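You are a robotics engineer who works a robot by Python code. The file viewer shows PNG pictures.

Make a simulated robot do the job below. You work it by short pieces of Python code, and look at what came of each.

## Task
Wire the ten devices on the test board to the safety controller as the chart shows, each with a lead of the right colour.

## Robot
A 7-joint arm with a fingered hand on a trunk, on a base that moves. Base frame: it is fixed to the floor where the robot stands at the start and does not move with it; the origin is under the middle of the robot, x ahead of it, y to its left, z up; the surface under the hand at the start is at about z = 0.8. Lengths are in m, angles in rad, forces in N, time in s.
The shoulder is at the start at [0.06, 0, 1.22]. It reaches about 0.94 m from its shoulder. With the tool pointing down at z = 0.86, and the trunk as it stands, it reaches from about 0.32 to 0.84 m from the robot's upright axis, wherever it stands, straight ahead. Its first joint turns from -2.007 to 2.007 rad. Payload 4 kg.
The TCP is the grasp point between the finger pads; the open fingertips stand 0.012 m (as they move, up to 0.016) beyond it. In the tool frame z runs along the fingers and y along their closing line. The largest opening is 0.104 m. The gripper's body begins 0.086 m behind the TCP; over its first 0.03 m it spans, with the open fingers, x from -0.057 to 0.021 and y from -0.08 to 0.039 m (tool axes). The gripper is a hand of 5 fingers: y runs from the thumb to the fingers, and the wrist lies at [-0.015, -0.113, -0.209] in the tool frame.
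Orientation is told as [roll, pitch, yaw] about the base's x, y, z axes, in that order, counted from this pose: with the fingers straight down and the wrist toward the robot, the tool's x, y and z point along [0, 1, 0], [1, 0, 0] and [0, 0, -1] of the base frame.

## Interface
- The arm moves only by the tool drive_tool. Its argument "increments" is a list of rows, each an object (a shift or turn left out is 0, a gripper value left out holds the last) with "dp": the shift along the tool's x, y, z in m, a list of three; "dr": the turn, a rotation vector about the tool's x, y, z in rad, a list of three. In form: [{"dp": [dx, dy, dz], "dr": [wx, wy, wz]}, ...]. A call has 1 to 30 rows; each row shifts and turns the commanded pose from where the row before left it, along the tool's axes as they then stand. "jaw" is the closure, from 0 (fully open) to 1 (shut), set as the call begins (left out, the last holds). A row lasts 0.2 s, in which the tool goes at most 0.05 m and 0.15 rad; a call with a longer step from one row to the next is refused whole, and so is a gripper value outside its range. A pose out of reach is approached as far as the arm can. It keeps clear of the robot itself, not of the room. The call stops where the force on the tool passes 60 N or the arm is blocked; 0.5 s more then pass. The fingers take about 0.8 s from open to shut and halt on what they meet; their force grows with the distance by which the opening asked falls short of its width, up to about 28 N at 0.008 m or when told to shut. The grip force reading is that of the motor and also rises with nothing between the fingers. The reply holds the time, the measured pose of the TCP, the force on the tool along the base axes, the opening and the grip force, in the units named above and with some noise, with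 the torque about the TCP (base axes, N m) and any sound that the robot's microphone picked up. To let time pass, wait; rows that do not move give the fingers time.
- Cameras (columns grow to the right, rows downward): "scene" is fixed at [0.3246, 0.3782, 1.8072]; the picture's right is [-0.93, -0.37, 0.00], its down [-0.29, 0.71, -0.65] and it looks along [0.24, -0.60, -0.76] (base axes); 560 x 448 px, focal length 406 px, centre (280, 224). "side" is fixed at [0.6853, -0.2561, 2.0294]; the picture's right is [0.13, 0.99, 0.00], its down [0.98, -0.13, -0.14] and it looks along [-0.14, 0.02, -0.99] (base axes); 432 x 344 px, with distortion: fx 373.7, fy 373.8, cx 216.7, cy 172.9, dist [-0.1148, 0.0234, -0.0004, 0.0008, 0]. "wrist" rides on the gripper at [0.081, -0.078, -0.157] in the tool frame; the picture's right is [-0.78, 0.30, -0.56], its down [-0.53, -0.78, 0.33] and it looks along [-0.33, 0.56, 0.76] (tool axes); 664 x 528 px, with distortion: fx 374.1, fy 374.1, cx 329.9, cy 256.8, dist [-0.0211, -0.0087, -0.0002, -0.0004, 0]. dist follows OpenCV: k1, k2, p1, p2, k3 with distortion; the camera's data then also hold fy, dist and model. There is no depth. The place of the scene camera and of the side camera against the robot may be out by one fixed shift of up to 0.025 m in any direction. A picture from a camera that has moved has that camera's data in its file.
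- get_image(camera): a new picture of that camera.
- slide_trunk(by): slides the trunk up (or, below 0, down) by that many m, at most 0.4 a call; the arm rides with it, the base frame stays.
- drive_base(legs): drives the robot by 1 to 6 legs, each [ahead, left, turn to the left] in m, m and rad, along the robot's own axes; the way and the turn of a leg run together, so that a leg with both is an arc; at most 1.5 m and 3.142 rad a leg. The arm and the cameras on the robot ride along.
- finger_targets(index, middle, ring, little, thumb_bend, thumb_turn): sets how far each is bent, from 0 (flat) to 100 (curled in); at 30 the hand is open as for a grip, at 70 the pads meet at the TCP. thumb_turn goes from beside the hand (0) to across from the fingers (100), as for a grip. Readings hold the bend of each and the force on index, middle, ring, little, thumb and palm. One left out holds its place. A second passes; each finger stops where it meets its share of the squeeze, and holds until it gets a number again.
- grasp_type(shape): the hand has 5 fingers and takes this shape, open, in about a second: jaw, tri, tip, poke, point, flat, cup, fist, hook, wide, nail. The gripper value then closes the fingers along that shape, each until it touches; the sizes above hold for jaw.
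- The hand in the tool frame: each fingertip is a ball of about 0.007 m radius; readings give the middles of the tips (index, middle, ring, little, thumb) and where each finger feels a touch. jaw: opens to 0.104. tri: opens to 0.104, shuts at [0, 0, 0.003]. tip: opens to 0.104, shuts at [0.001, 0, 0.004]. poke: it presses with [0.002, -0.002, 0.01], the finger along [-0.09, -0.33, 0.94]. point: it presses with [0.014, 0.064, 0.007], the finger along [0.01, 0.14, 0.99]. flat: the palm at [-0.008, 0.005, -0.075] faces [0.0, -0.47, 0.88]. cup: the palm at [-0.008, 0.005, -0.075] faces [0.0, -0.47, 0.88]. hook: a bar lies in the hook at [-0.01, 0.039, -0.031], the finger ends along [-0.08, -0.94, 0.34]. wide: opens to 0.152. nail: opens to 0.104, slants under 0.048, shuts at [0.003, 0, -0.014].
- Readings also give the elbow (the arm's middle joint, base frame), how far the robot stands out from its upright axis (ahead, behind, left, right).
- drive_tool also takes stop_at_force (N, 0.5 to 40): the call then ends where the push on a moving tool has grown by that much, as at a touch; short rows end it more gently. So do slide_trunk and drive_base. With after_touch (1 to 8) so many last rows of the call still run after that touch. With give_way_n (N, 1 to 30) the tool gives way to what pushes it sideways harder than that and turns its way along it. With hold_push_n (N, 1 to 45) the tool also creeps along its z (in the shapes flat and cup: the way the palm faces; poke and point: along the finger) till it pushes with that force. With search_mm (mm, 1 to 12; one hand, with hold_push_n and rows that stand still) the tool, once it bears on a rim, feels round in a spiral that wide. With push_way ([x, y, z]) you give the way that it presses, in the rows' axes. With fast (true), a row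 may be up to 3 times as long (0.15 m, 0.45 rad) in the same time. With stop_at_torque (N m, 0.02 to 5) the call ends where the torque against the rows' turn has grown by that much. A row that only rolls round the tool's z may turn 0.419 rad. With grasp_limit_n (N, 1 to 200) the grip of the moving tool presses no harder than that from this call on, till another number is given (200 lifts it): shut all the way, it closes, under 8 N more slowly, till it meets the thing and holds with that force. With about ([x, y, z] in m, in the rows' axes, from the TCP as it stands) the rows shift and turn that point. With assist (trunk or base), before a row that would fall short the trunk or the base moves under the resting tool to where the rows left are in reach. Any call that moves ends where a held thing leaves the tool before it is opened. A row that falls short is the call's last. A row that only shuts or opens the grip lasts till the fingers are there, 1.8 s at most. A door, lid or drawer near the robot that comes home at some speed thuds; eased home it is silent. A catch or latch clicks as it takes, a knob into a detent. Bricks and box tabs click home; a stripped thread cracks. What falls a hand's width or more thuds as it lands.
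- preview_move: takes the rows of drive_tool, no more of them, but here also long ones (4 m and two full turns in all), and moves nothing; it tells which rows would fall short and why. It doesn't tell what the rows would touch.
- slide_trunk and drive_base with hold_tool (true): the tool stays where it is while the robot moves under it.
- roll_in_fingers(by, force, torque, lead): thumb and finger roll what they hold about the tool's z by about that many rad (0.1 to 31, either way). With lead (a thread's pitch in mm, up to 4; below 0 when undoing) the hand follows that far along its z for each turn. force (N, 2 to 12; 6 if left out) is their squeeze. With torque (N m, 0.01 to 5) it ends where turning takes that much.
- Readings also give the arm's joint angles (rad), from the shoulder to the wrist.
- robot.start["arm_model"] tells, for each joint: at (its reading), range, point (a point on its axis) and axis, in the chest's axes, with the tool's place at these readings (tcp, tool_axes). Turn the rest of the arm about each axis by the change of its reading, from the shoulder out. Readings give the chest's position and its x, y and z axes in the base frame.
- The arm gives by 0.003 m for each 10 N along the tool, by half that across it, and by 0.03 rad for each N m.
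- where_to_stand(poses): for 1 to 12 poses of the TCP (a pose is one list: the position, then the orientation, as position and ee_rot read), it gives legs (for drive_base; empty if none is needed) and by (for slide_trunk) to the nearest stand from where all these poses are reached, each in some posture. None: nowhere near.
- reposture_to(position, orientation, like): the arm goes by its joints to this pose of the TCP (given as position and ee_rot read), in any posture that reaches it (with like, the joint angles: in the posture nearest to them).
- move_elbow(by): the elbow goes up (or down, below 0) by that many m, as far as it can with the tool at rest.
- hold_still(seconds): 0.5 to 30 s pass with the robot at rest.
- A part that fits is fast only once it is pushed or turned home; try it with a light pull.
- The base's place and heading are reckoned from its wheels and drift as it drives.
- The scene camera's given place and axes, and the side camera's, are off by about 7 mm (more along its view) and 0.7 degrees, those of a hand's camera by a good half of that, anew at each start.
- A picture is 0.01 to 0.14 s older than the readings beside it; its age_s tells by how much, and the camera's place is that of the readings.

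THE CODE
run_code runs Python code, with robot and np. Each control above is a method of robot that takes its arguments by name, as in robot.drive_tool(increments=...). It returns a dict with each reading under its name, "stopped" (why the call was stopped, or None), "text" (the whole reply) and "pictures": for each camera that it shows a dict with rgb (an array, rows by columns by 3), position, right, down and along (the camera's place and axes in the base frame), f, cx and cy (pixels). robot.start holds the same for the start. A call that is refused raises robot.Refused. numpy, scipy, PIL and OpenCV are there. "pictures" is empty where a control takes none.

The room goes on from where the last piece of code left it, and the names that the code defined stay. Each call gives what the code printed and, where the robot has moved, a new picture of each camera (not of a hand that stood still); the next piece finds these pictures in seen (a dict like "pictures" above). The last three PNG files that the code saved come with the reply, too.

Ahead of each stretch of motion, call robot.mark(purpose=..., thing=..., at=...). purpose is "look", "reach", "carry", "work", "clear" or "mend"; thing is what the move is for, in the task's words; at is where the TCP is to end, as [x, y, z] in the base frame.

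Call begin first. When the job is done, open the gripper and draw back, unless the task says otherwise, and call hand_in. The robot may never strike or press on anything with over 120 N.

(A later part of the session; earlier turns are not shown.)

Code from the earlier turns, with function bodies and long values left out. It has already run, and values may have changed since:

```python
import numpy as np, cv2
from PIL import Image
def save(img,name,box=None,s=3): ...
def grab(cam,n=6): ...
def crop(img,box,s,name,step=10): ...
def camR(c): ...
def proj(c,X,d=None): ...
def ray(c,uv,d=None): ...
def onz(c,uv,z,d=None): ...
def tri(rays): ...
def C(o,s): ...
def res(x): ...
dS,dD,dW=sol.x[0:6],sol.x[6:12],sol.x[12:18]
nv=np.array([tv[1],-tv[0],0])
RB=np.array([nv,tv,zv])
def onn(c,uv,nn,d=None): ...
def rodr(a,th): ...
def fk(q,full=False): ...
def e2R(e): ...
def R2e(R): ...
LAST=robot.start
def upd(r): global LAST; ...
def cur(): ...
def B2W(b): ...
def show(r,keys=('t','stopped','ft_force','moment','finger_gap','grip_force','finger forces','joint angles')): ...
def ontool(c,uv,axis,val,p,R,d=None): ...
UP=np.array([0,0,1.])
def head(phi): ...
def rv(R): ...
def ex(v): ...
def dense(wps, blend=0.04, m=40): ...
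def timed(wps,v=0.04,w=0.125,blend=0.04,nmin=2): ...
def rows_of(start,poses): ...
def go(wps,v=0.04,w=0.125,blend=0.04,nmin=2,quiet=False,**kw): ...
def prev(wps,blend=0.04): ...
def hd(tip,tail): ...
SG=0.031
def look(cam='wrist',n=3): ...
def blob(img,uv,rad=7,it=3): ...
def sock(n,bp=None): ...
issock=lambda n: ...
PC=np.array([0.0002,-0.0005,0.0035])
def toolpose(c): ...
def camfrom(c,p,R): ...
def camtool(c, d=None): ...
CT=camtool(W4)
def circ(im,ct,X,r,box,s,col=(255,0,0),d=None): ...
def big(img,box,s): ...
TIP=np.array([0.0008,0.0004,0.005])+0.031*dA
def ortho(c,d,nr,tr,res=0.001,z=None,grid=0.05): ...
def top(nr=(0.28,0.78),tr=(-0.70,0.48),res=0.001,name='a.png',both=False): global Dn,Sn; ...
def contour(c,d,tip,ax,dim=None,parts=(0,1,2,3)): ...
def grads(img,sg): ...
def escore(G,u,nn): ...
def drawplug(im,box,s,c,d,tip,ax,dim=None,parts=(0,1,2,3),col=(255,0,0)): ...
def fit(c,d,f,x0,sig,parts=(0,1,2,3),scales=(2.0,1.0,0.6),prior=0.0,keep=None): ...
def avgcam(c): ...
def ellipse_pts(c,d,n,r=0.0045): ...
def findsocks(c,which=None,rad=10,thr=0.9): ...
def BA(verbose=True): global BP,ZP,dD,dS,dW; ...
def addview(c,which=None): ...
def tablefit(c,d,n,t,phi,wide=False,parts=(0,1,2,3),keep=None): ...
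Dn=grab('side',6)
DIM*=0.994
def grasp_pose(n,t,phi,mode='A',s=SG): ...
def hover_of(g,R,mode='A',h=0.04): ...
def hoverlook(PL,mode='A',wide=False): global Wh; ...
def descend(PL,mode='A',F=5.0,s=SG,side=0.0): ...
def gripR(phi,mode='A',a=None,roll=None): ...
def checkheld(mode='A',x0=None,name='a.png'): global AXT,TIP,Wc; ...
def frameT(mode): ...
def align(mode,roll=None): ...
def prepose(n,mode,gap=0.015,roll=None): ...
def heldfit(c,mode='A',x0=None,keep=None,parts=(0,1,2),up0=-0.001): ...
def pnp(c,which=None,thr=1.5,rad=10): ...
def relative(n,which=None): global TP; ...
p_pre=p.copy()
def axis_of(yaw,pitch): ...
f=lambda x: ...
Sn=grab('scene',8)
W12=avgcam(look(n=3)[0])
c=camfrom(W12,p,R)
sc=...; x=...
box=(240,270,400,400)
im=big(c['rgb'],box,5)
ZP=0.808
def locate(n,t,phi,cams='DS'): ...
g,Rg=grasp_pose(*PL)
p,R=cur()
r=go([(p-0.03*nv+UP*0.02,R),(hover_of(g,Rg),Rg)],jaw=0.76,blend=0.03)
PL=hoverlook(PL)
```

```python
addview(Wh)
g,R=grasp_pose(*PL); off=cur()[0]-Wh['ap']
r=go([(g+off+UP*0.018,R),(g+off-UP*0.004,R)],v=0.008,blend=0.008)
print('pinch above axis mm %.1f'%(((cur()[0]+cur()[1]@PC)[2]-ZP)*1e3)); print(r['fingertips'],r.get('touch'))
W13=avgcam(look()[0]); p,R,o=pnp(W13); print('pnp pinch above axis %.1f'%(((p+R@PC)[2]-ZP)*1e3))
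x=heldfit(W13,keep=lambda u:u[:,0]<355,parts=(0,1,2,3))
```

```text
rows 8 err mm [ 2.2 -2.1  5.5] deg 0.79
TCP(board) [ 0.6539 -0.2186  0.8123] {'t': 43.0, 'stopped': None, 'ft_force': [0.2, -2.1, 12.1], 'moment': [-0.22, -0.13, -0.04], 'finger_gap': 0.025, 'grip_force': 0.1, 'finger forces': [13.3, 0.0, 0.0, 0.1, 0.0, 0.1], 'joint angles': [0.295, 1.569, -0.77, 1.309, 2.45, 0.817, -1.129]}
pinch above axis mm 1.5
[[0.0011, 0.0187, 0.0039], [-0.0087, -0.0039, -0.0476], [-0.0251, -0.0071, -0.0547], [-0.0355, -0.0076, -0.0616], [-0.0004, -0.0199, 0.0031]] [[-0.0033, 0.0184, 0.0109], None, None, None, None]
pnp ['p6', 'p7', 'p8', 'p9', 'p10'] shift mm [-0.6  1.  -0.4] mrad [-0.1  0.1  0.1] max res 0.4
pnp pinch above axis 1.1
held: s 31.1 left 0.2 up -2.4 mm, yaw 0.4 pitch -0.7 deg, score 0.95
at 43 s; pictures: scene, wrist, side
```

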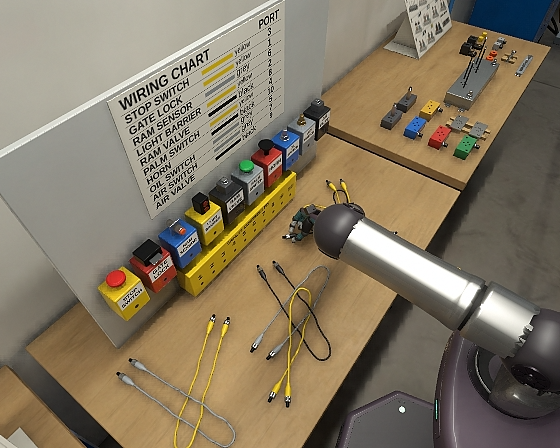

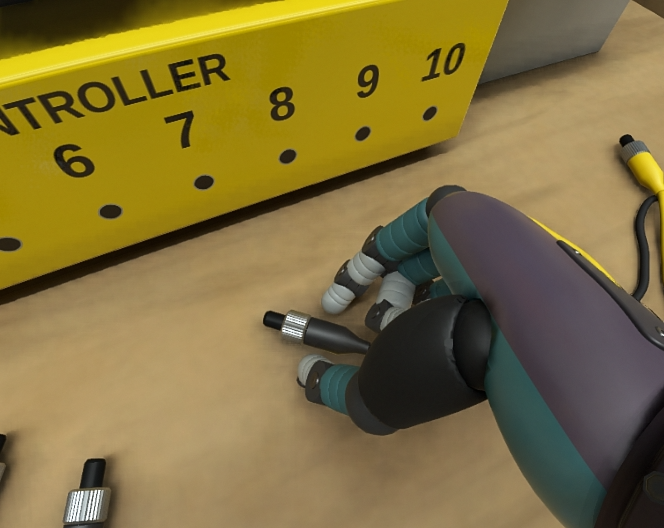

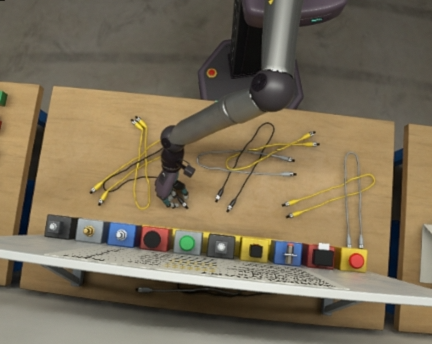

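```python
ROLL=dict(A=1.5,B=-1.5)
R=gripR(PL[2]); Rcmd=gripR(PL[2],roll=3.0)
rows=[dict(dp=list(Rcmd.T@(UP*0.003)),dr=list(rv(Rcmd.T@R))),dict(dp=[0,0,0])]
r=upd(robot.drive_tool(increments=rows,jaw=1.0,grasp_limit_n=20)); show(r); print(r['bend'],r['fingertips'],r.get('touch'))
Wa=avgcam(look()[0]); heldfit(Wa)
robot.mark(purpose='carry',thing='black lead to port 8',at=list(sock('p8')-0.02*nv))
p,R=cur()
r=go([(p+UP*0.03,R)],v=0.012); print(r['bend'],r['fingertips'],r.get('touch'))
x=checkheld()
box=(250,280,370,380); Image.fromarray(np.hstack([big(Wa['rgb'],box,5),big(Wc['rgb'],box,5)])).save('a.png')
```

```text
TCP(board) [ 0.6516 -0.2184  0.8128] {'t': 44.0, 'stopped': None, 'ft_force': [1.1, -2.5, 6.5], 'moment': [-0.13, -0.09, -0.01], 'finger_gap': 0.0063, 'grip_force': 18.2, 'finger forces': [7.1, 0.1, 0.0, 0.1, 1.3, 0.0], 'joint angles': [0.284, 1.571, -0.771, 1.326, 2.499, 0.824, -1.173]}
[62.0, 93.0, 95.0, 96.0, 68.0, 100.0] [[0.0014, 0.0144, 0.0046], [-0.0087, -0.0039, -0.0476], [-0.0251, -0.0071, -0.0547], [-0.0355, -0.0076, -0.0616], [-0.0003, -0.0131, 0.0035]] [[-0.004, 0.0158, 0.011], None, None, None, [-0.0001, -0.0062, 0.0042]]
held: s 31.2 left -1.7 up -1.9 mm, yaw -0.2 pitch -1.5 deg, score 0.93
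rows 5 err mm [ 0.9  2.3 -4.1] deg 0.37
TCP(board) [ 0.6525 -0.2161  0.8387] {'t': 45.7, 'stopped': None, 'ft_force': [0.1, 0.8, -0.2], 'moment': [0.03, 0.04, -0.01], 'finger_gap': 0.0079, 'grip_force': 8.8, 'finger forces': [8.2, 0.0, 0.1, 0.1, 7.5, 0.1], 'joint angles': [0.269, 1.503, -0.782, 1.382, 2.44, 0.831, -1.141]}
[65.0, 100.0, 100.0, 100.0, 67.0, 100.0] [[0.001, 0.0121, 0.0037], [-0.0079, -0.0026, -0.0581], [-0.025, -0.0045, -0.0648], [-0.0365, -0.005, -0.0703], [0.0002, -0.0121, 0.0029]] [[0.0013, 0.0077, 0.0055], None, None, None, [-0.0016, -0.0072, 0.0057]]
held: s 30.9 left -0.9 up -2.4 mm, yaw 2.2 pitch -1.4 deg, score 0.98
at 46 s; pictures: scene, wrist, side, a.png
```

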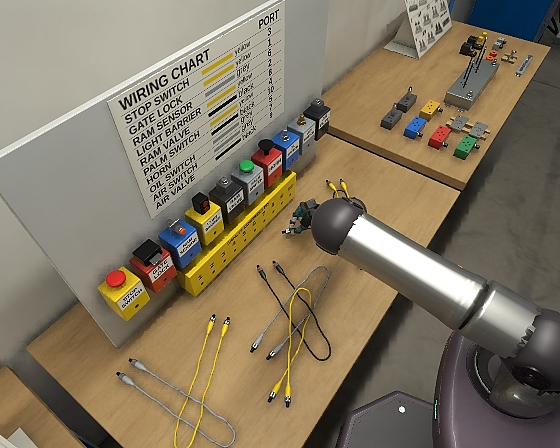

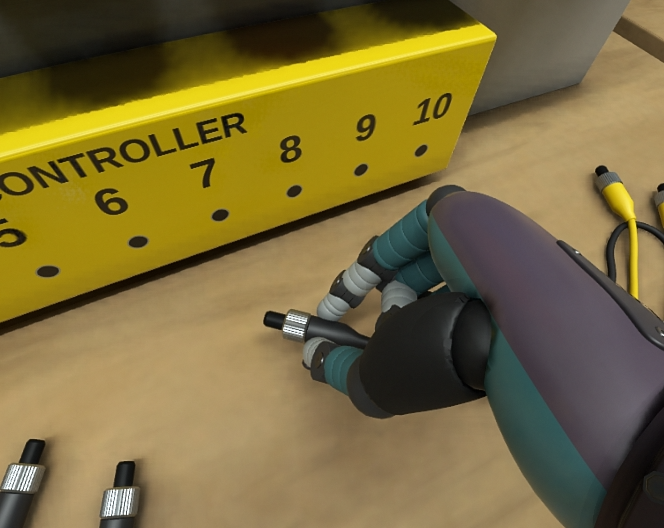

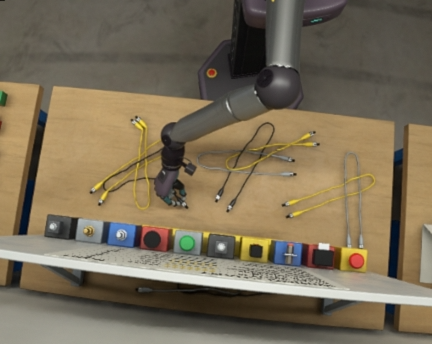

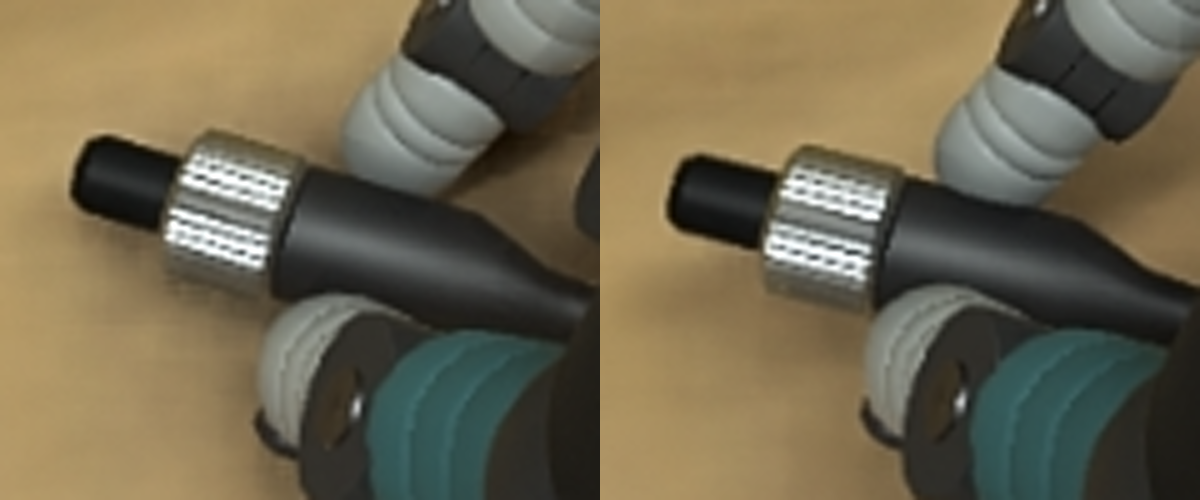

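```python
r=upd(robot.drive_tool(increments=[dict(dp=[0,0,0])],jaw=1.0,grasp_limit_n=200)); print(r['text'])
x=checkheld()
```

```text
t: 46.3
position: [0.5801, -0.3686, 0.8386]
ee_rot: [0.582, 0.028, -0.987]
ft_force: [-0.3, -0.9, -0.3]
mean force: [-0.22, -0.27, -0.4]
moment: [0.0, 0.02, 0.0]
finger_gap: 0.0088
grip_force: 12.2
shape: tip
bend: [66.0, 100.0, 100.0, 100.0, 67.0, 100.0]
finger forces: [12.0, 0.0, 0.0, 0.0, 11.2, 0.0]
fingertips: [[0.001, 0.0121, 0.0037], [-0.0079, -0.0026, -0.0581], [-0.0257, -0.0045, -0.0653], [-0.0368, -0.0055, -0.0709], [0.001, -0.0117, 0.0029]]
touch: [[0.0016, 0.0081, 0.0057], -, -, -, [0.0001, -0.0073, 0.005]]
joint angles: [0.269, 1.503, -0.782, 1.382, 2.44, 0.831, -1.141]
elbow: [0.4002, -0.0925, 1.2477]
joints allow a turn about the tool's z of: [0.524, -1.745]
trunk travel left (down, up): [-0.804, 0.186]
robot x, y, heading: [0.0015, 0.0028, -0.003]
stands out: [0.6, 0.276, 0.276, 0.445]
chest position: [0.0021, -0.0009, 1.2253]
chest axes: [[1.0, 0.0, -0.0018], [0.0, 1.0, 0.0005], [0.0018, -0.0005, 1.0]]
held: s 31.1 left -1.0 up -2.5 mm, yaw 1.4 pitch -1.4 deg, score 0.99
at 47 s; pictures: scene, wrist, side, a.png
```

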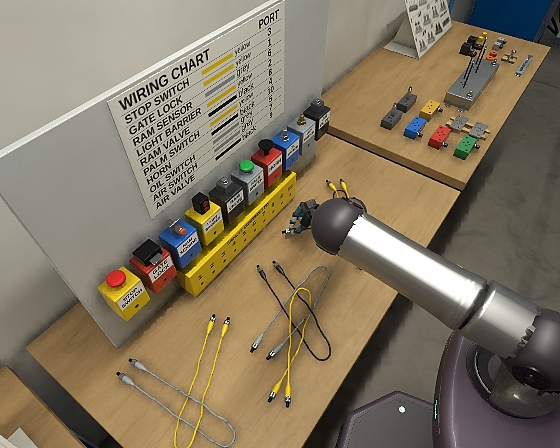

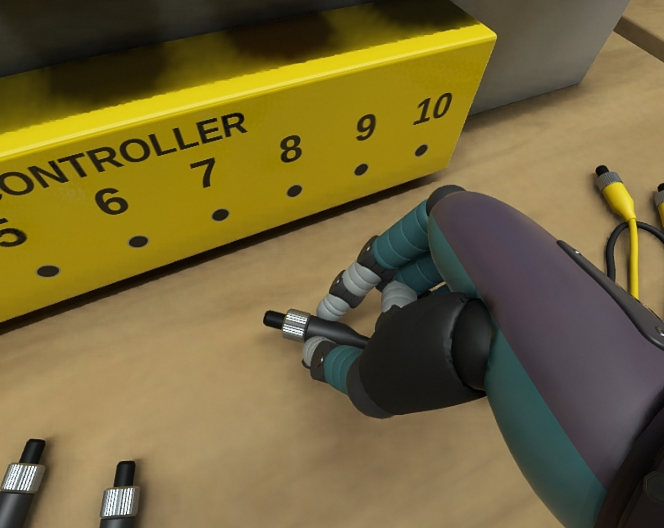

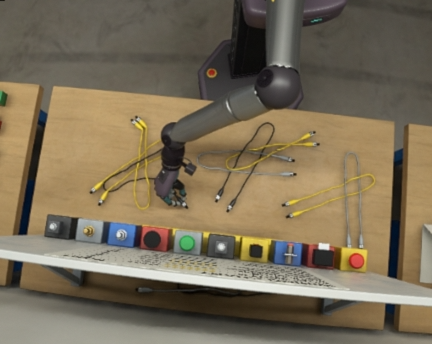

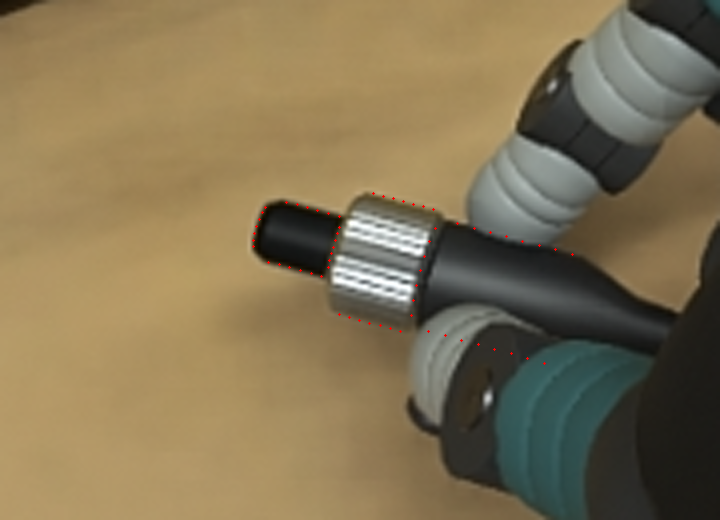

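```python
def debias(mode='A'):
    # the picture puts the plug about 1 mm too far along the line of sight
    global TIP
    o,_=ray(camtool(Wc),(330,257),dW); v=TIP-o; TIP=TIP-0.001*v/np.linalg.norm(v)
debias()
r=go([prepose('p8','A',0.012)],v=0.025,w=0.1); print(r['bend'],r['fingertips'],r.get('touch'))
x=checkheld(x0=x); debias(); d,a=relative('p8')
```

```text
rows 11 err mm [-1.2 -1.   1.4] deg 0.46
TCP(board) [ 0.6934 -0.235   0.8513] {'t': 49.8, 'stopped': None, 'ft_force': [0.2, 0.1, 0.2], 'moment': [-0.01, -0.02, 0.01], 'finger_gap': 0.0087, 'grip_force': 12.6, 'finger forces': [11.7, 0.1, 0.1, 0.0, 10.7, 0.0], 'joint angles': [0.066, 1.496, -0.744, 1.26, 2.766, -0.038, -0.707]}
[66.0, 100.0, 100.0, 100.0, 67.0, 100.0] [[0.001, 0.0121, 0.0037], [-0.0079, -0.0026, -0.0581], [-0.0257, -0.0045, -0.0653], [-0.0368, -0.0055, -0.0709], [0.0006, -0.011, 0.0029]] [[0.0006, 0.0077, 0.005], None, None, None, [0.0003, -0.0073, 0.0048]]
held: s 31.1 left -0.7 up -1.5 mm, yaw 1.7 pitch -1.2 deg, score 0.99
pnp ['p6', 'p7', 'p8', 'p9', 'p10'] shift mm [ 0.9  1.1 -0.4] mrad [ 0.5  0.1 -1.1] max res 0.6
socket - tip (n,t,z) mm [12.3 -0.7 -1.7] axis yaw/pitch deg [ 0.5 -0.1]
at 50 s; pictures: scene, wrist, side, a.png
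```

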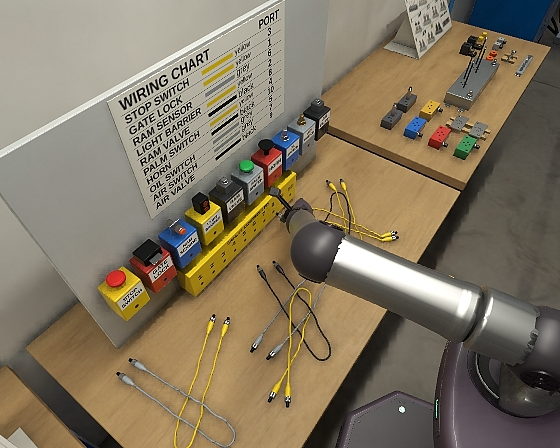

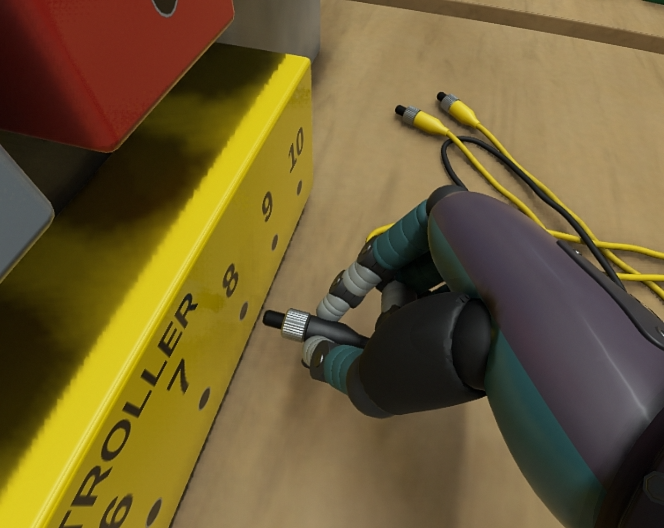

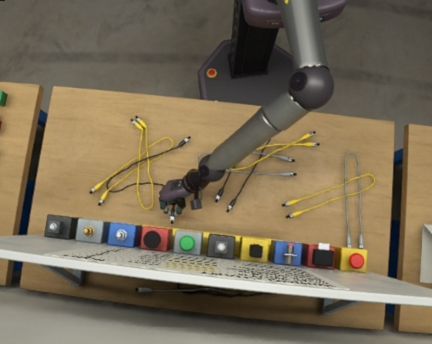

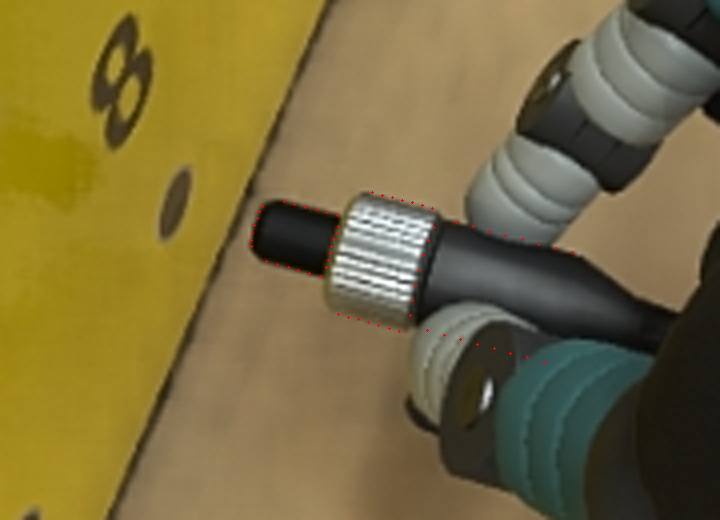

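```python
robot.mark(purpose='work',thing='plug black lead into port 8',at=list(sock('p8')-0.02*nv))
def step(db,still=2,n=2,**kw):
    R=cur()[1]; d=R.T@B2W(db)
    r=upd(robot.drive_tool(increments=[dict(dp=list(d/n))]*n+[dict(dp=[0,0,0])]*still,**kw))
    F=np.array(r.get('mean force',r['ft_force']))
    print('adv',(RB@(cur()[0]-p_pre)*1e3).round(1),'F',(RB@F).round(1),'grip',r['grip_force'],r['finger forces'][0],r['stopped'],r.get('sound'),r.get('sounds')); return RB@F
p_pre=cur()[0]; shots=[]
F=step([0.0113,-0.0004,-0.001],n=4); shots.append(look(n=1)[0])
for i in range(6):
    F=step([0.002,0,0],n=1); shots.append(look(n=1)[0])
    if F[0]<-3.5: break
print(LAST['text'].split('\n')[-3:],LAST['touch'])
box=(240,285,340,365); ims=[big(s['rgb'],box,4) for s in shots]; ims+= [0*ims[0]]*(-len(ims)%4)
Image.fromarray(np.vstack([np.hstack(ims[i:i+4]) for i in range(0,len(ims),4)])).save('a.png')
```

```text
adv [11.3 -1.7 -1.4] F [-0.2  0.3 -0.1] grip 11.8 11.7 None None None
adv [13.7 -1.  -1.5] F [-1.6 -0.4  0.1] grip 12.0 11.7 None None None
adv [15.7 -1.4 -0.2] F [-1.5  0.4  0.2] grip 12.7 10.8 None None None
adv [17.1 -1.3 -0.7] F [-2.9  0.5 -0.1] grip 27.7 21.4 None None None
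adv [17.6 -1.5 -0.9] F [ 0.5 -0.2 -0.5] grip 10.0 0.0 stopped in row 2: the held thing left the tool; the commanded pose is now the measured one None None
adv [20.8 -0.2 -1.5] F [ 0.1  0.2 -0.1] grip 27.9 0.1 None None None
adv [21.2 -2.  -0.6] F [ 0.4 -0.4  0.1] grip 28.2 0.1 None None None
Traceback (most recent call last):
  File "code42", line 13, in <module>
    print(LAST['text'].split('\n')[-3:],LAST['touch'])
                                        ~~~~^^^^^^^^^
KeyError: 'touch'
at 56 s; pictures: scene, wrist, side
```

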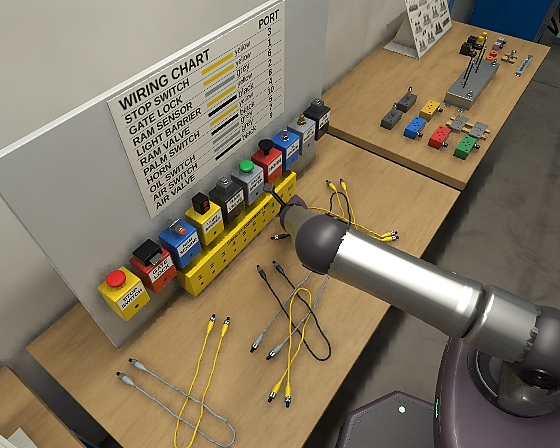

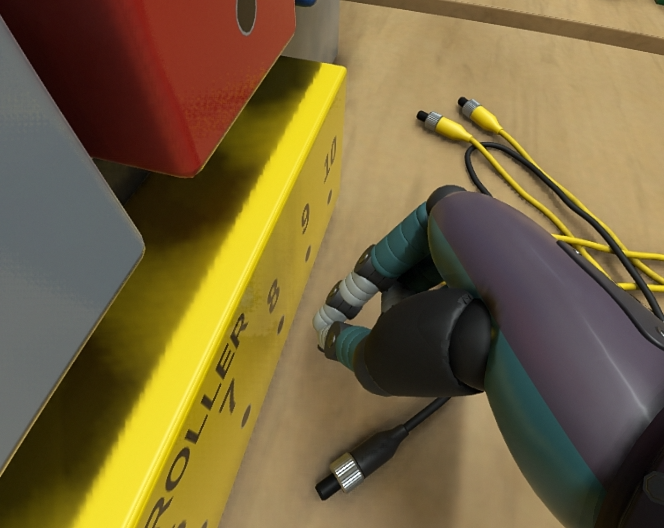

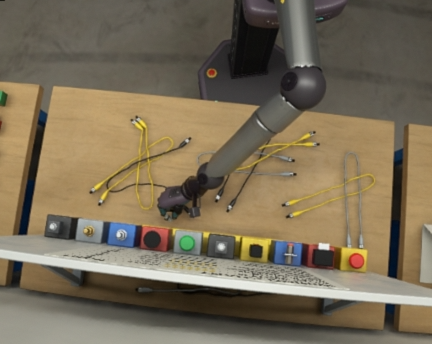

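```python
box=(240,285,350,370); ims=[big(s['rgb'],box,5) for s in [Wc]+shots[:5]]
Image.fromarray(np.vstack([np.hstack(ims[i:i+3]) for i in range(0,6,3)])).save('a.png')
for s in shots[:5]: print(s['tips'][[0,4]])
```

```text
[[ 0.001   0.0121  0.0037]
 [ 0.0006 -0.011   0.0029]]
[[ 0.001   0.0121  0.0037]
 [ 0.0006 -0.011   0.0029]]
[[ 0.001   0.0121  0.0037]
 [ 0.0006 -0.011   0.0029]]
[[ 0.0014  0.0116  0.0039]
 [ 0.0017 -0.0094  0.0023]]
[[ 0.0011  0.0082  0.0047]
 [-0.0002 -0.0047  0.0028]]
at 56 s; pictures: a.png
```

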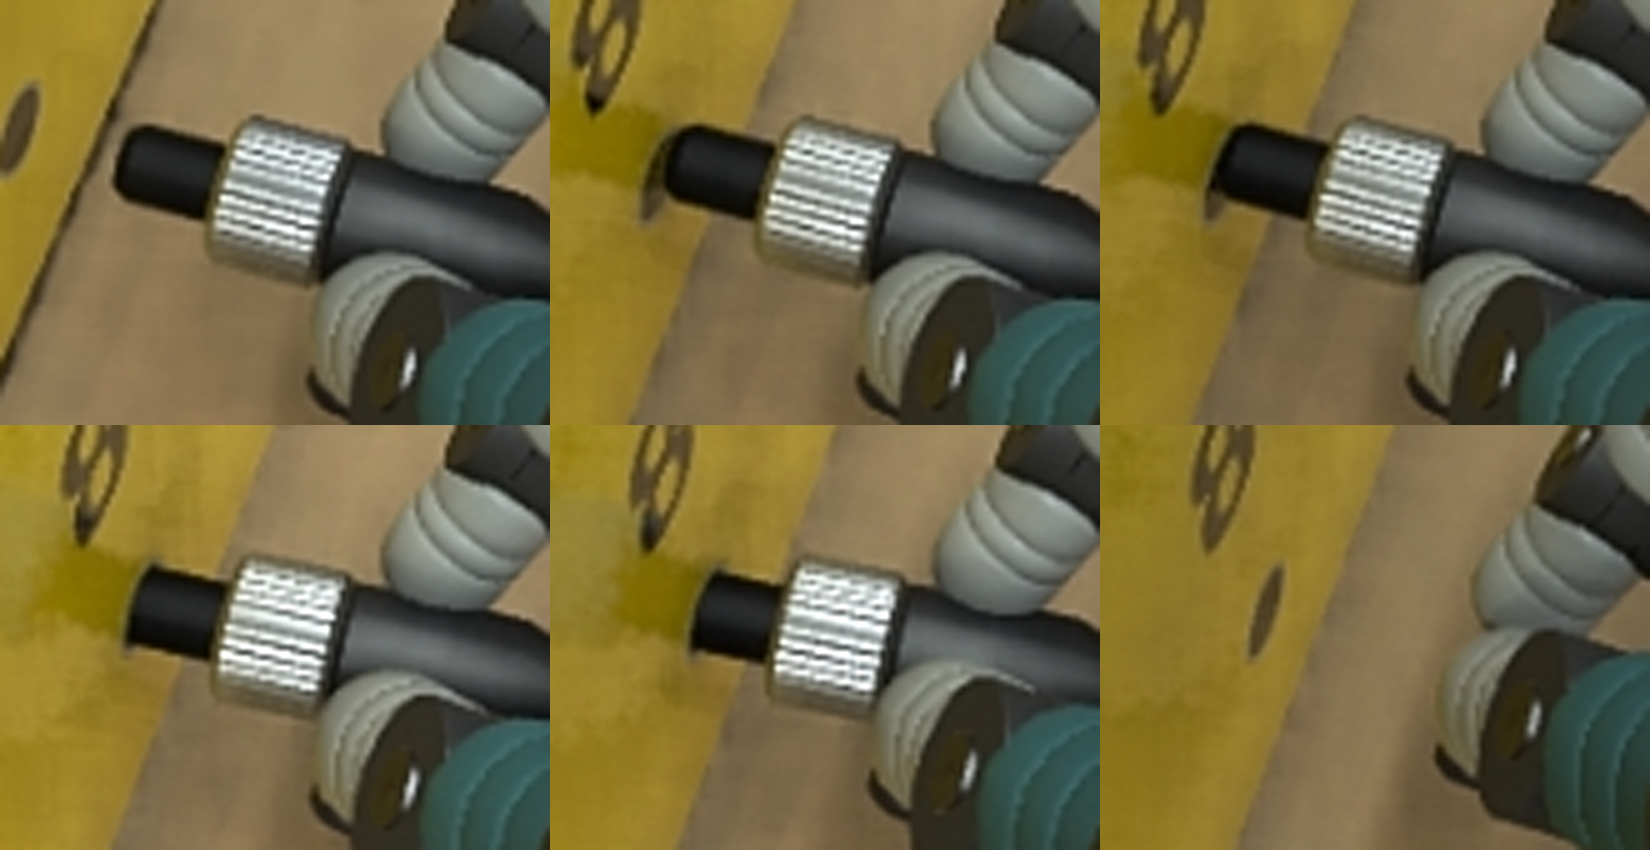

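```python
F_,L_,U_=frameT('A'); pc=np.array([0.0008,-0.001,0.0033])
def freefit(c,x0,keep,parts=(0,1,2)):
    def f(x):
        ax=F_+np.radians(x[3])*L_+np.radians(x[4])*U_; ax/=np.linalg.norm(ax); return pc+x[1]*L_+x[2]*U_+x[0]*ax,ax,DIM
    res=[]
    for du,dp in ((0,0),(-0.003,0),(-0.003,-6),(-0.003,6),(0,-6),(0,6)):
        y=np.array(x0,float); y[2]+=du; y[1]+=du*0.44; y[4]+=dp; y[3]+=dp*0.44
        x,sc=fit(camtool(c),dW,f,y,np.array([0.0008,0.0006,0.002,1.5,3.0]),parts=parts,keep=keep,scales=(1.0,0.6)); res.append((sc,x))
    sc,x=max(res,key=lambda a:a[0]); return x,sc,f
ims=[];box=(240,285,350,370)
for i,s in enumerate([Wc]+shots[:4]):
    c=avgcam(s); p,R,o=pnp(c,['p6','p7','p9','p10','d7'])
    ut=proj(CT,s['tips'][4],dW); ui=proj(CT,s['tips'][0],dW); xmin=[0,0,270,273,277][i]
    keep=lambda u:(u[:,0]>xmin)&((np.linalg.norm(u-ut,axis=1)>19)&(u[:,0]<ui[0]-12)&~((u[:,0]>ut[0])&(u[:,1]>ut[1]-19)))
    x,sc,f=freefit(c,[0.031,-0.0007,-0.0015,1.7 if i<3 else 6,-1],keep)
    tip,ax,_=f(x); hole=R.T@(sock('p8')-p)-pc
    print(i,'plug',(x*[1e3,1e3,1e3,1,1]).round(1),round(sc,2),'tip FLU',(np.array([F_,L_,U_])@(tip-pc)*1e3).round(1),'hole FLU',(np.array([F_,L_,U_])@hole*1e3).round(1))
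    im=big(s['rgb'],box,5); drawplug(im,box,5,CT,dW,tip,ax,parts=(0,1,2)); ims.append(im)
Image.fromarray(np.hstack(ims[2:])).save('a.png')
```

```text
pnp ['p6', 'p7', 'p9', 'p10'] shift mm [ 0.9  1.1 -0.5] mrad [ 0.4  0.1 -1. ] max res 0.6
0 plug [32.6 -3.4 -7.3  3.6  2. ] 0.96 tip FLU [32.5 -1.3 -6.2] hole FLU [43.2  0.1 -3.2]
pnp ['p7', 'p9', 'p10'] shift mm [ 0.2  0.7 -0.2] mrad [ 0.8  0.  -0.8] max res 0.3
1 plug [32.3 -2.9 -6.3  3.   1.2] 0.88 tip FLU [32.3 -1.2 -5.6] hole FLU [32.1  2.5 -2.5]
pnp ['p7', 'p9', 'p10'] shift mm [-0.5  0.3  0.7] mrad [-0.2 -0.1 -0.8] max res 0.3
2 plug [31.1 -2.  -4.3 -0.9 -7.2] 0.72 tip FLU [30.9 -2.5 -8.2] hole FLU [30.8  2.  -2.5]
pnp ['p7', 'p9', 'p10'] shift mm [-0.4  0.5 -1. ] mrad [ 1.3  0.2 -0.7] max res 0.5
3 plug [30.4 -1.5 -4.1  1.2 -9.1] 0.7 tip FLU [30.  -0.8 -8.8] hole FLU [28.8  1.7 -2.8]
pnp ['p7', 'p9', 'p10'] shift mm [-0.   0.4 -0.2] mrad [ 1.1  0.  -0.8] max res 0.6
4 plug [30.2 -2.2 -5.7  2.5 -6.8] 0.57 tip FLU [29.9 -0.9 -9.3] hole FLU [27.2  1.9 -2.9]
at 56 s; pictures: a.png
```

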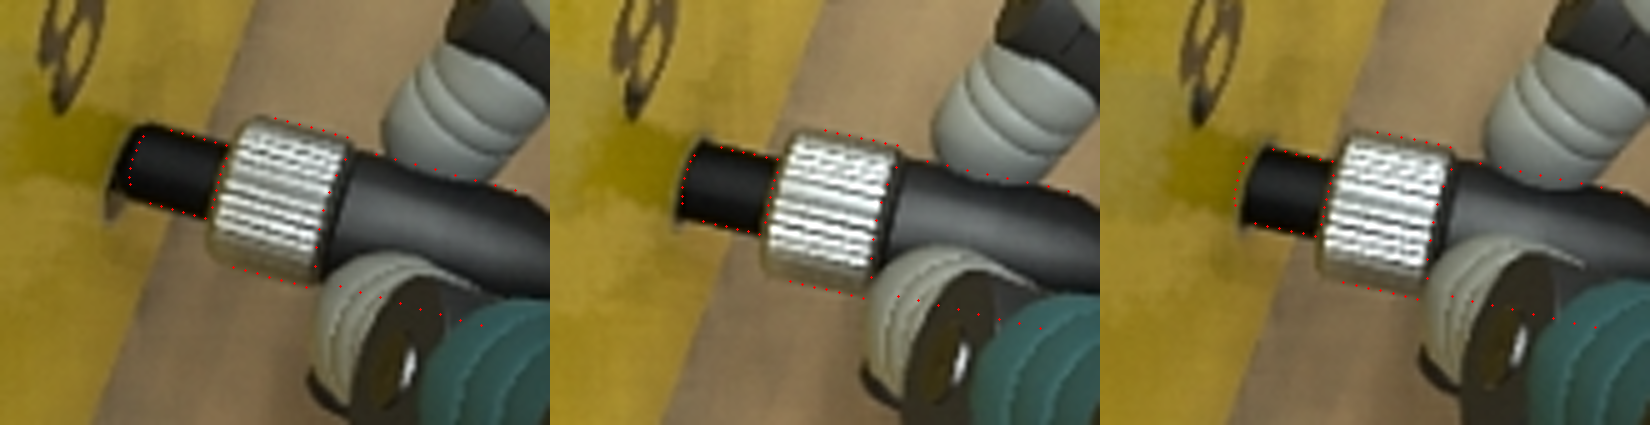

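```python
Wh=avgcam(look()[0]); p,R,o=pnp(Wh); c=camfrom(Wh,p,R)
t0=onz(c,(318,493),ZP,dW); t1=onz(c,(408,428),ZP,dW); b=RB@t0
PL,sc=tablefit(c,dW,b[0],b[1],hd(t0,t1),True); print(PL,sc)
g,Rg=grasp_pose(*PL); print(RB@g)
robot.mark(purpose='mend',thing='dropped plug of the black lead',at=list(g))
p,R=cur()
r=go([(p-0.03*nv+UP*0.012,R),(hover_of(g,Rg,h=0.05)-0.02*nv,gripR(PL[2]))],blend=0.02)
r=upd(robot.grasp_type(shape='nail')); print(r['bend'],r['fingertips'])
r=upd(robot.drive_tool(increments=[dict(dp=[0,0,0])],jaw=0.76)); print(r['bend'],r['fingertips'],r['finger_gap'])
Wn=look()[0]; box=(250,220,430,420); im=big(Wn['rgb'],box,5)
for t in Wn['tips']: circ(im,CT,t,0.007,box,5,d=dW)
Image.fromarray(im).save('a.png')
```

```text
pnp ['p7', 'p8', 'p9', 'p10'] shift mm [0.2 1.3 0.1] mrad [-0.2 -0.  -0.5] max res 0.7
[ 0.70037573 -0.16818238 48.74277279] 0.9446213092254224
[ 0.67899678 -0.19342435  0.81081236]
rows 10 err mm [ 0.9 -0.   0.1] deg 0.4
TCP(board) [ 0.6505 -0.1852  0.8612] {'t': 59.0, 'stopped': None, 'ft_force': [-0.7, 0.8, -0.7], 'moment': [0.02, 0.04, 0.03], 'finger_gap': 0.0001, 'grip_force': 28.5, 'finger forces': [0.0, 0.0, 0.0, 0.0, 0.1, 0.0], 'joint angles': [0.087, 1.578, -0.969, 1.471, 2.536, 0.934, -1.002]}
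[34.0, 95.0, 98.0, 98.0, 34.0, 98.0] [[-0.0004, 0.0547, 0.003], [-0.0087, -0.0025, -0.0498], [-0.0246, -0.0064, -0.0587], [-0.0361, -0.0078, -0.0636], [0.0003, -0.0538, 0.0032]]
[72.0, 93.0, 95.0, 96.0, 50.0, 100.0] [[0.0028, 0.0194, -0.0145], [-0.0093, -0.0034, -0.0472], [-0.0249, -0.0068, -0.0555], [-0.0361, -0.0073, -0.0612], [0.003, -0.0209, -0.0155]] 0.0234
at 62 s; pictures: scene, wrist, side, a.png
```

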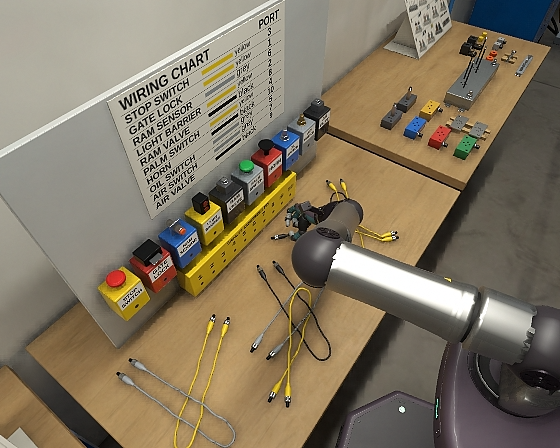

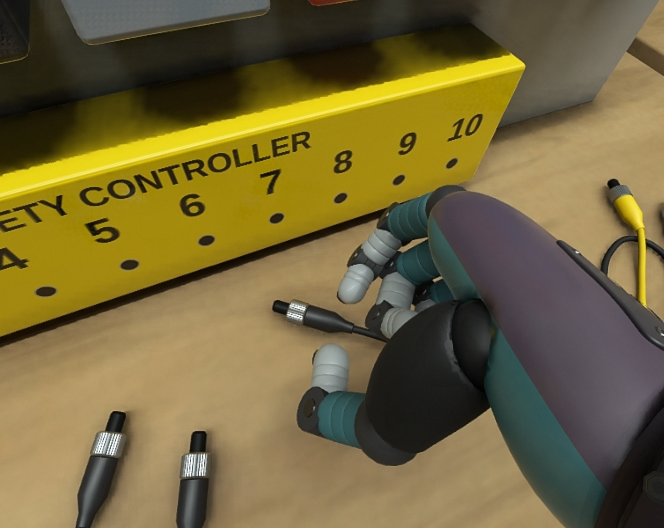

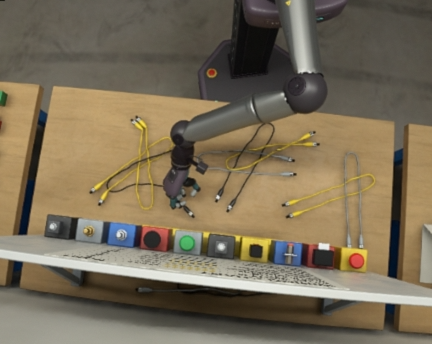

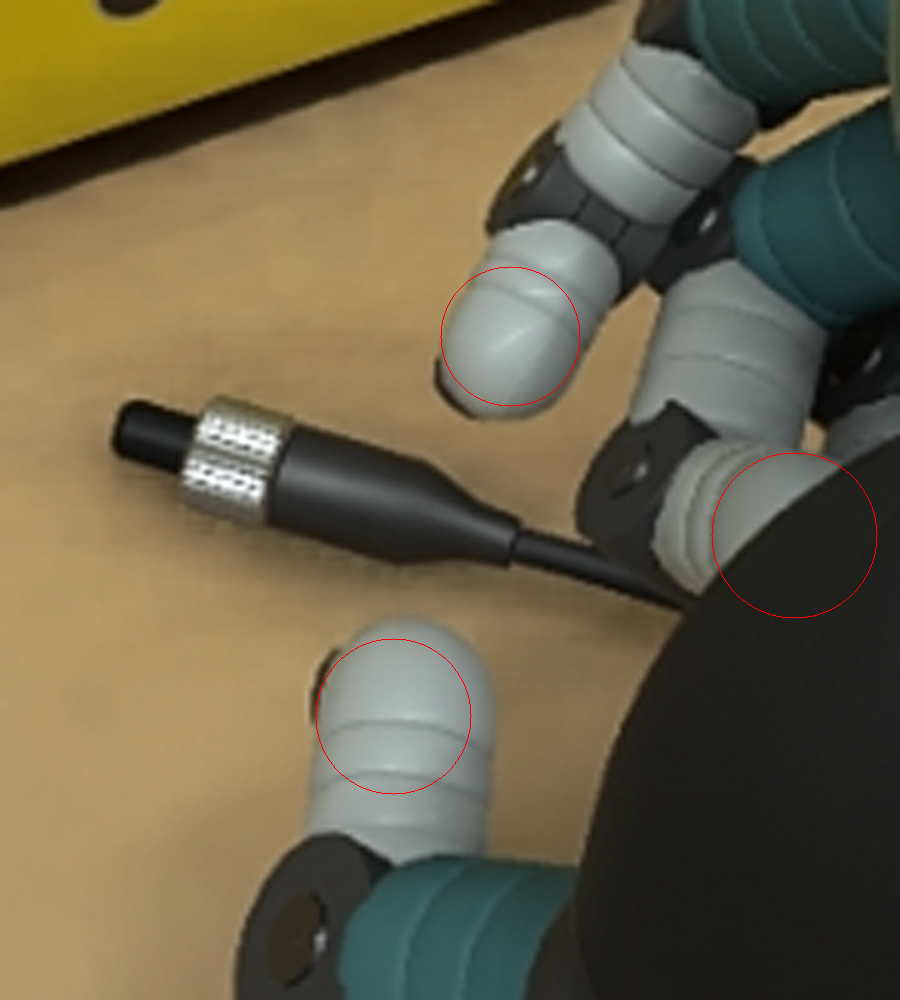

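```python
r=upd(robot.grasp_type(shape='tip'))
def grasp_pose(n,t,phi,mode='A',s=SG,a=0,roll=None):
    R=gripR(phi,mode,a,roll); return B2W([n,t,ZP])-s*head(phi)-R@PC,R
ROLL=dict(A=0.7,B=-0.7)
g,Rg=grasp_pose(*PL)
r=go([(hover_of(g,Rg,h=0.035),Rg)],jaw=0.76)
PL=hoverlook(PL)
```

```text
rows 7 err mm [-0.4  1.2  0.6] deg 0.3
TCP(board) [ 0.6732 -0.185   0.8472] {'t': 64.8, 'stopped': None, 'ft_force': [0.2, -0.3, 0.2], 'moment': [0.0, -0.01, 0.02], 'finger_gap': 0.0218, 'grip_force': 0.0, 'finger forces': [0.0, 0.0, 0.0, 0.0, 0.1, 0.0], 'joint angles': [-0.073, 1.599, -1.087, 1.265, 1.693, 0.494, -0.38]}
plug [ 0.701  -0.1689 48.9717] score 0.86 shift [ 0.7 -0.7  0.2]
at 65 s; pictures: scene, wrist, side, a.png
```

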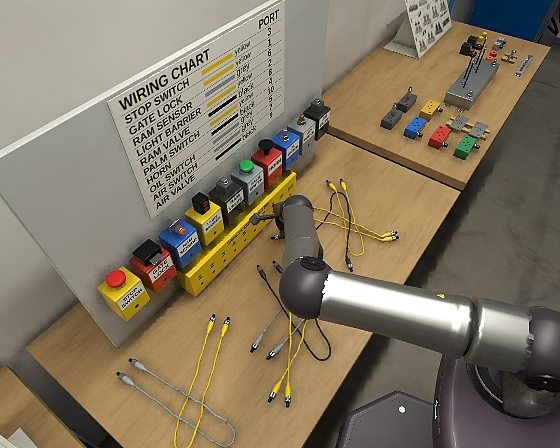

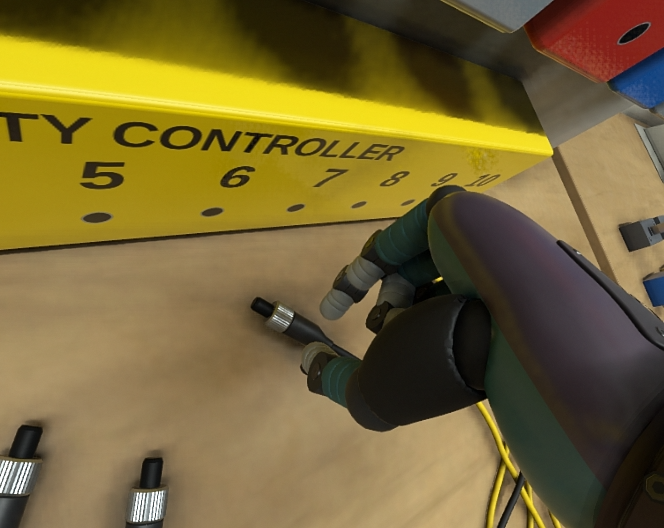

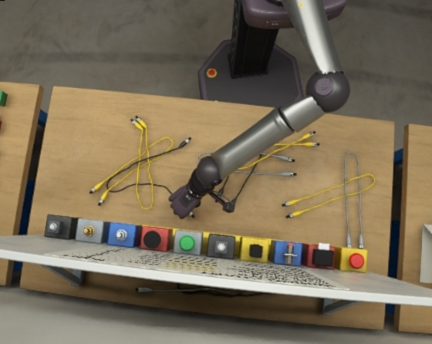

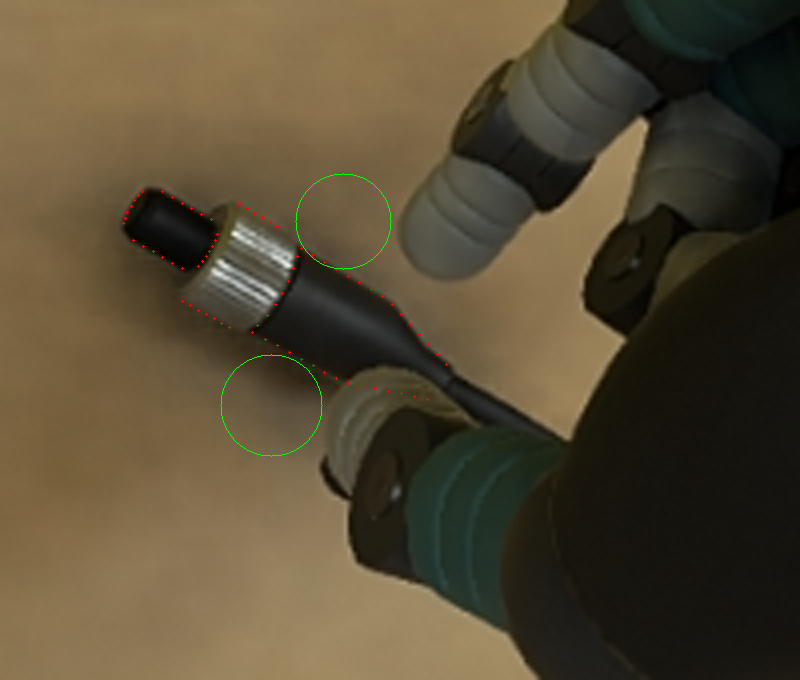

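```python
print(Wh['tips'][[0,4]])
r=descend(PL,F=4.0); print(r['fingertips'],r.get('touch'))
r=upd(robot.drive_tool(increments=[dict(dp=[0,0,0])],jaw=1.0,grasp_limit_n=5)); show(r); print(r['bend'],r['fingertips'],r.get('touch'))
print('pinch above axis mm %.1f'%(((cur()[0]+cur()[1]@PC)[2]-ZP)*1e3))
Wa=avgcam(look()[0]); crop(Wa['rgb'],(230,260,390,400),4,'a.png')
```

```text
[[ 0.0009  0.0144  0.003 ]
 [ 0.0014 -0.0164  0.0026]]
rows 11 err mm [0.9 0.3 9.2] deg 0.17
TCP(board) [ 0.681  -0.1926  0.8133] {'t': 67.3, 'stopped': "stopped in row 10: the force on the tool changed by as much as was asked; the commanded pose now lies on the row's line, as far along as the tool got", 'ft_force': [-0.2, -0.2, 0.9], 'moment': [-0.02, -0.03, 0.01], 'finger_gap': 0.0245, 'grip_force': 0.1, 'finger forces': [0.8, 0.0, 0.0, 0.1, 0.0, 0.0], 'joint angles': [-0.017, 1.66, -1.052, 1.169, 1.691, 0.449, -0.368]}
pinch above axis mm 1.8
[[-0.0002, 0.0189, 0.0039], [-0.0092, -0.0041, -0.0473], [-0.025, -0.0067, -0.0552], [-0.0371, -0.0085, -0.0623], [0.0009, -0.0196, 0.0038]] [[0.0028, 0.0208, 0.0118], None, None, None, None]
TCP(board) [ 0.6811 -0.1927  0.8137] {'t': 68.7, 'stopped': None, 'ft_force': [0.1, -0.2, 0.3], 'moment': [-0.01, 0.06, -0.02], 'finger_gap': 0.0097, 'grip_force': 4.8, 'finger forces': [6.1, 0.0, 0.0, 0.1, 5.3, 0.0], 'joint angles': [-0.017, 1.66, -1.052, 1.169, 1.689, 0.45, -0.368]}
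[64.0, 96.0, 98.0, 99.0, 67.0, 100.0] [[0.0006, 0.0136, 0.0045], [-0.0077, -0.0031, -0.052], [-0.0254, -0.0072, -0.0603], [-0.0354, -0.0081, -0.0662], [-0.0004, -0.0116, 0.003]] [[0.0008, 0.01, 0.0045], None, None, None, [0.0004, -0.0064, 0.0035]]
pinch above axis mm 2.2
at 69 s; pictures: scene, wrist, side, a.png
```

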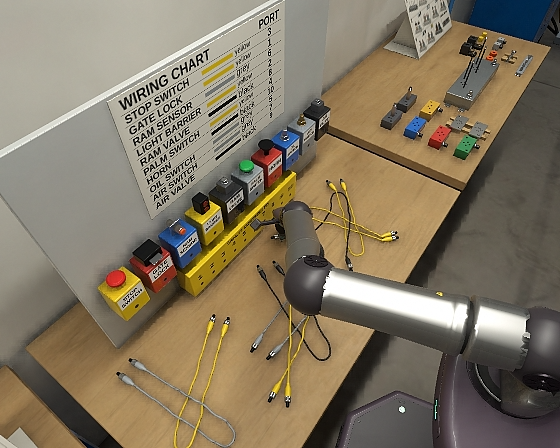

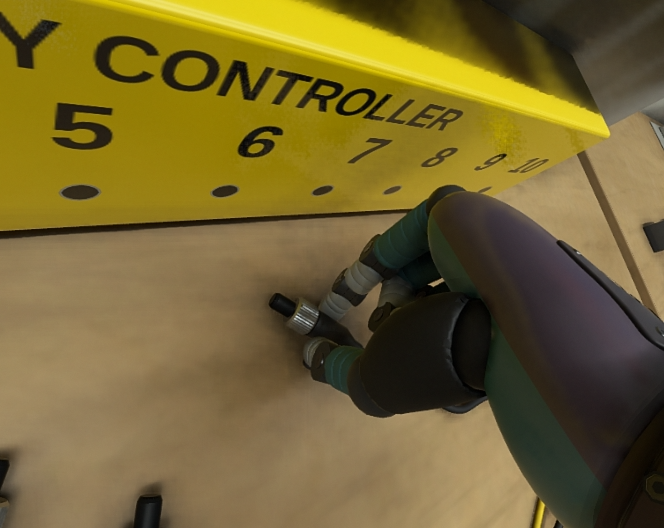

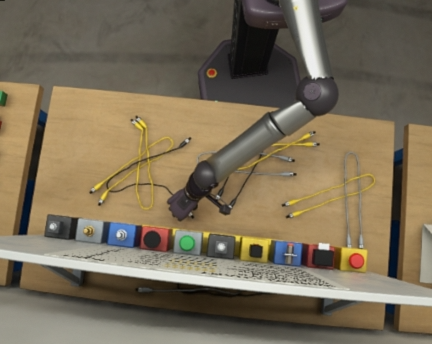

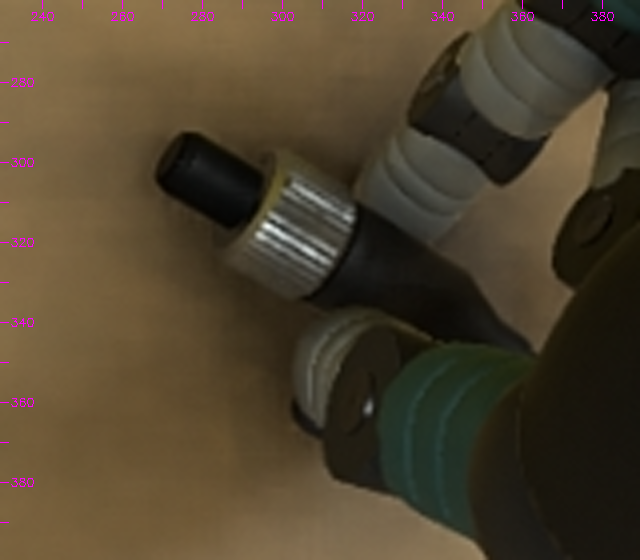

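```python
def pivot(phi,mode,a0,a1,lift=0.0006,w=0.12):
    p,R=cur(); P0=p+R@PC; n=int(np.ceil(np.radians(a1-a0)/w))+1; ps=[]
    k=np.arange(n); prof=np.minimum(1,np.minimum((k+1)/2,(n-k)/2)); ss=np.cumsum(prof)/prof.sum()
    for s in ss:
        a=a0+(a1-a0)*s; S=gripR(phi,mode,a); ps.append((P0+UP*lift*min(1,(a-a0)/15)-S@PC,S))
    r=upd(robot.drive_tool(increments=rows_of((p,R),ps))); show(r); print(r['fingertips'][0],r['fingertips'][4],r.get('touch')); return r
robot.mark(purpose='mend',thing='seat the black plug in the pinch',at=list(cur()[0]))
r=pivot(PL[2],'A',0,40)
Wa=avgcam(look()[0])
r=upd(robot.drive_tool(increments=[dict(dp=[0,0,0])],jaw=1.0,grasp_limit_n=200)); show(r); print(r['fingertips'][0],r['fingertips'][4],r.get('touch'))
x=checkheld()
im=np.array(Image.open('a.png')); Image.fromarray(np.hstack([big(Wa['rgb'],(200,260,380,390),4),im])).save('a.png')
```

```text
TCP(board) [ 0.6776 -0.1958  0.8125] {'t': 70.6, 'stopped': None, 'ft_force': [-0.5, -0.5, 0.9], 'moment': [-0.03, 0.0, -0.03], 'finger_gap': 0.0091, 'grip_force': 5.1, 'finger forces': [3.9, 0.0, 0.1, 0.0, 4.2, 0.0], 'joint angles': [0.237, 1.665, -0.855, 1.255, 2.611, 0.918, -1.079]}
[0.0006, 0.0135, 0.0036] [0.0002, -0.01, 0.0033] [[-0.0001, 0.0098, 0.0037], None, None, None, [0.0006, -0.005, 0.0033]]
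TCP(board) [ 0.6777 -0.196   0.8125] {'t': 71.6, 'stopped': None, 'ft_force': [-0.2, -0.4, 0.5], 'moment': [-0.02, -0.01, 0.0], 'finger_gap': 0.0071, 'grip_force': 28.0, 'finger forces': [24.5, 0.1, 0.1, 0.0, 24.8, 0.0], 'joint angles': [0.237, 1.665, -0.855, 1.255, 2.611, 0.918, -1.077]}
[0.0004, 0.0108, 0.0029] [-0.0002, -0.0084, 0.0026] [[0.0003, 0.0088, 0.0034], None, None, None, [0.0006, -0.0055, 0.0031]]
held: s 30.8 left -2.4 up -0.7 mm, yaw 2.0 pitch 0.5 deg, score 0.86
at 72 s; pictures: scene, wrist, side, a.png
```

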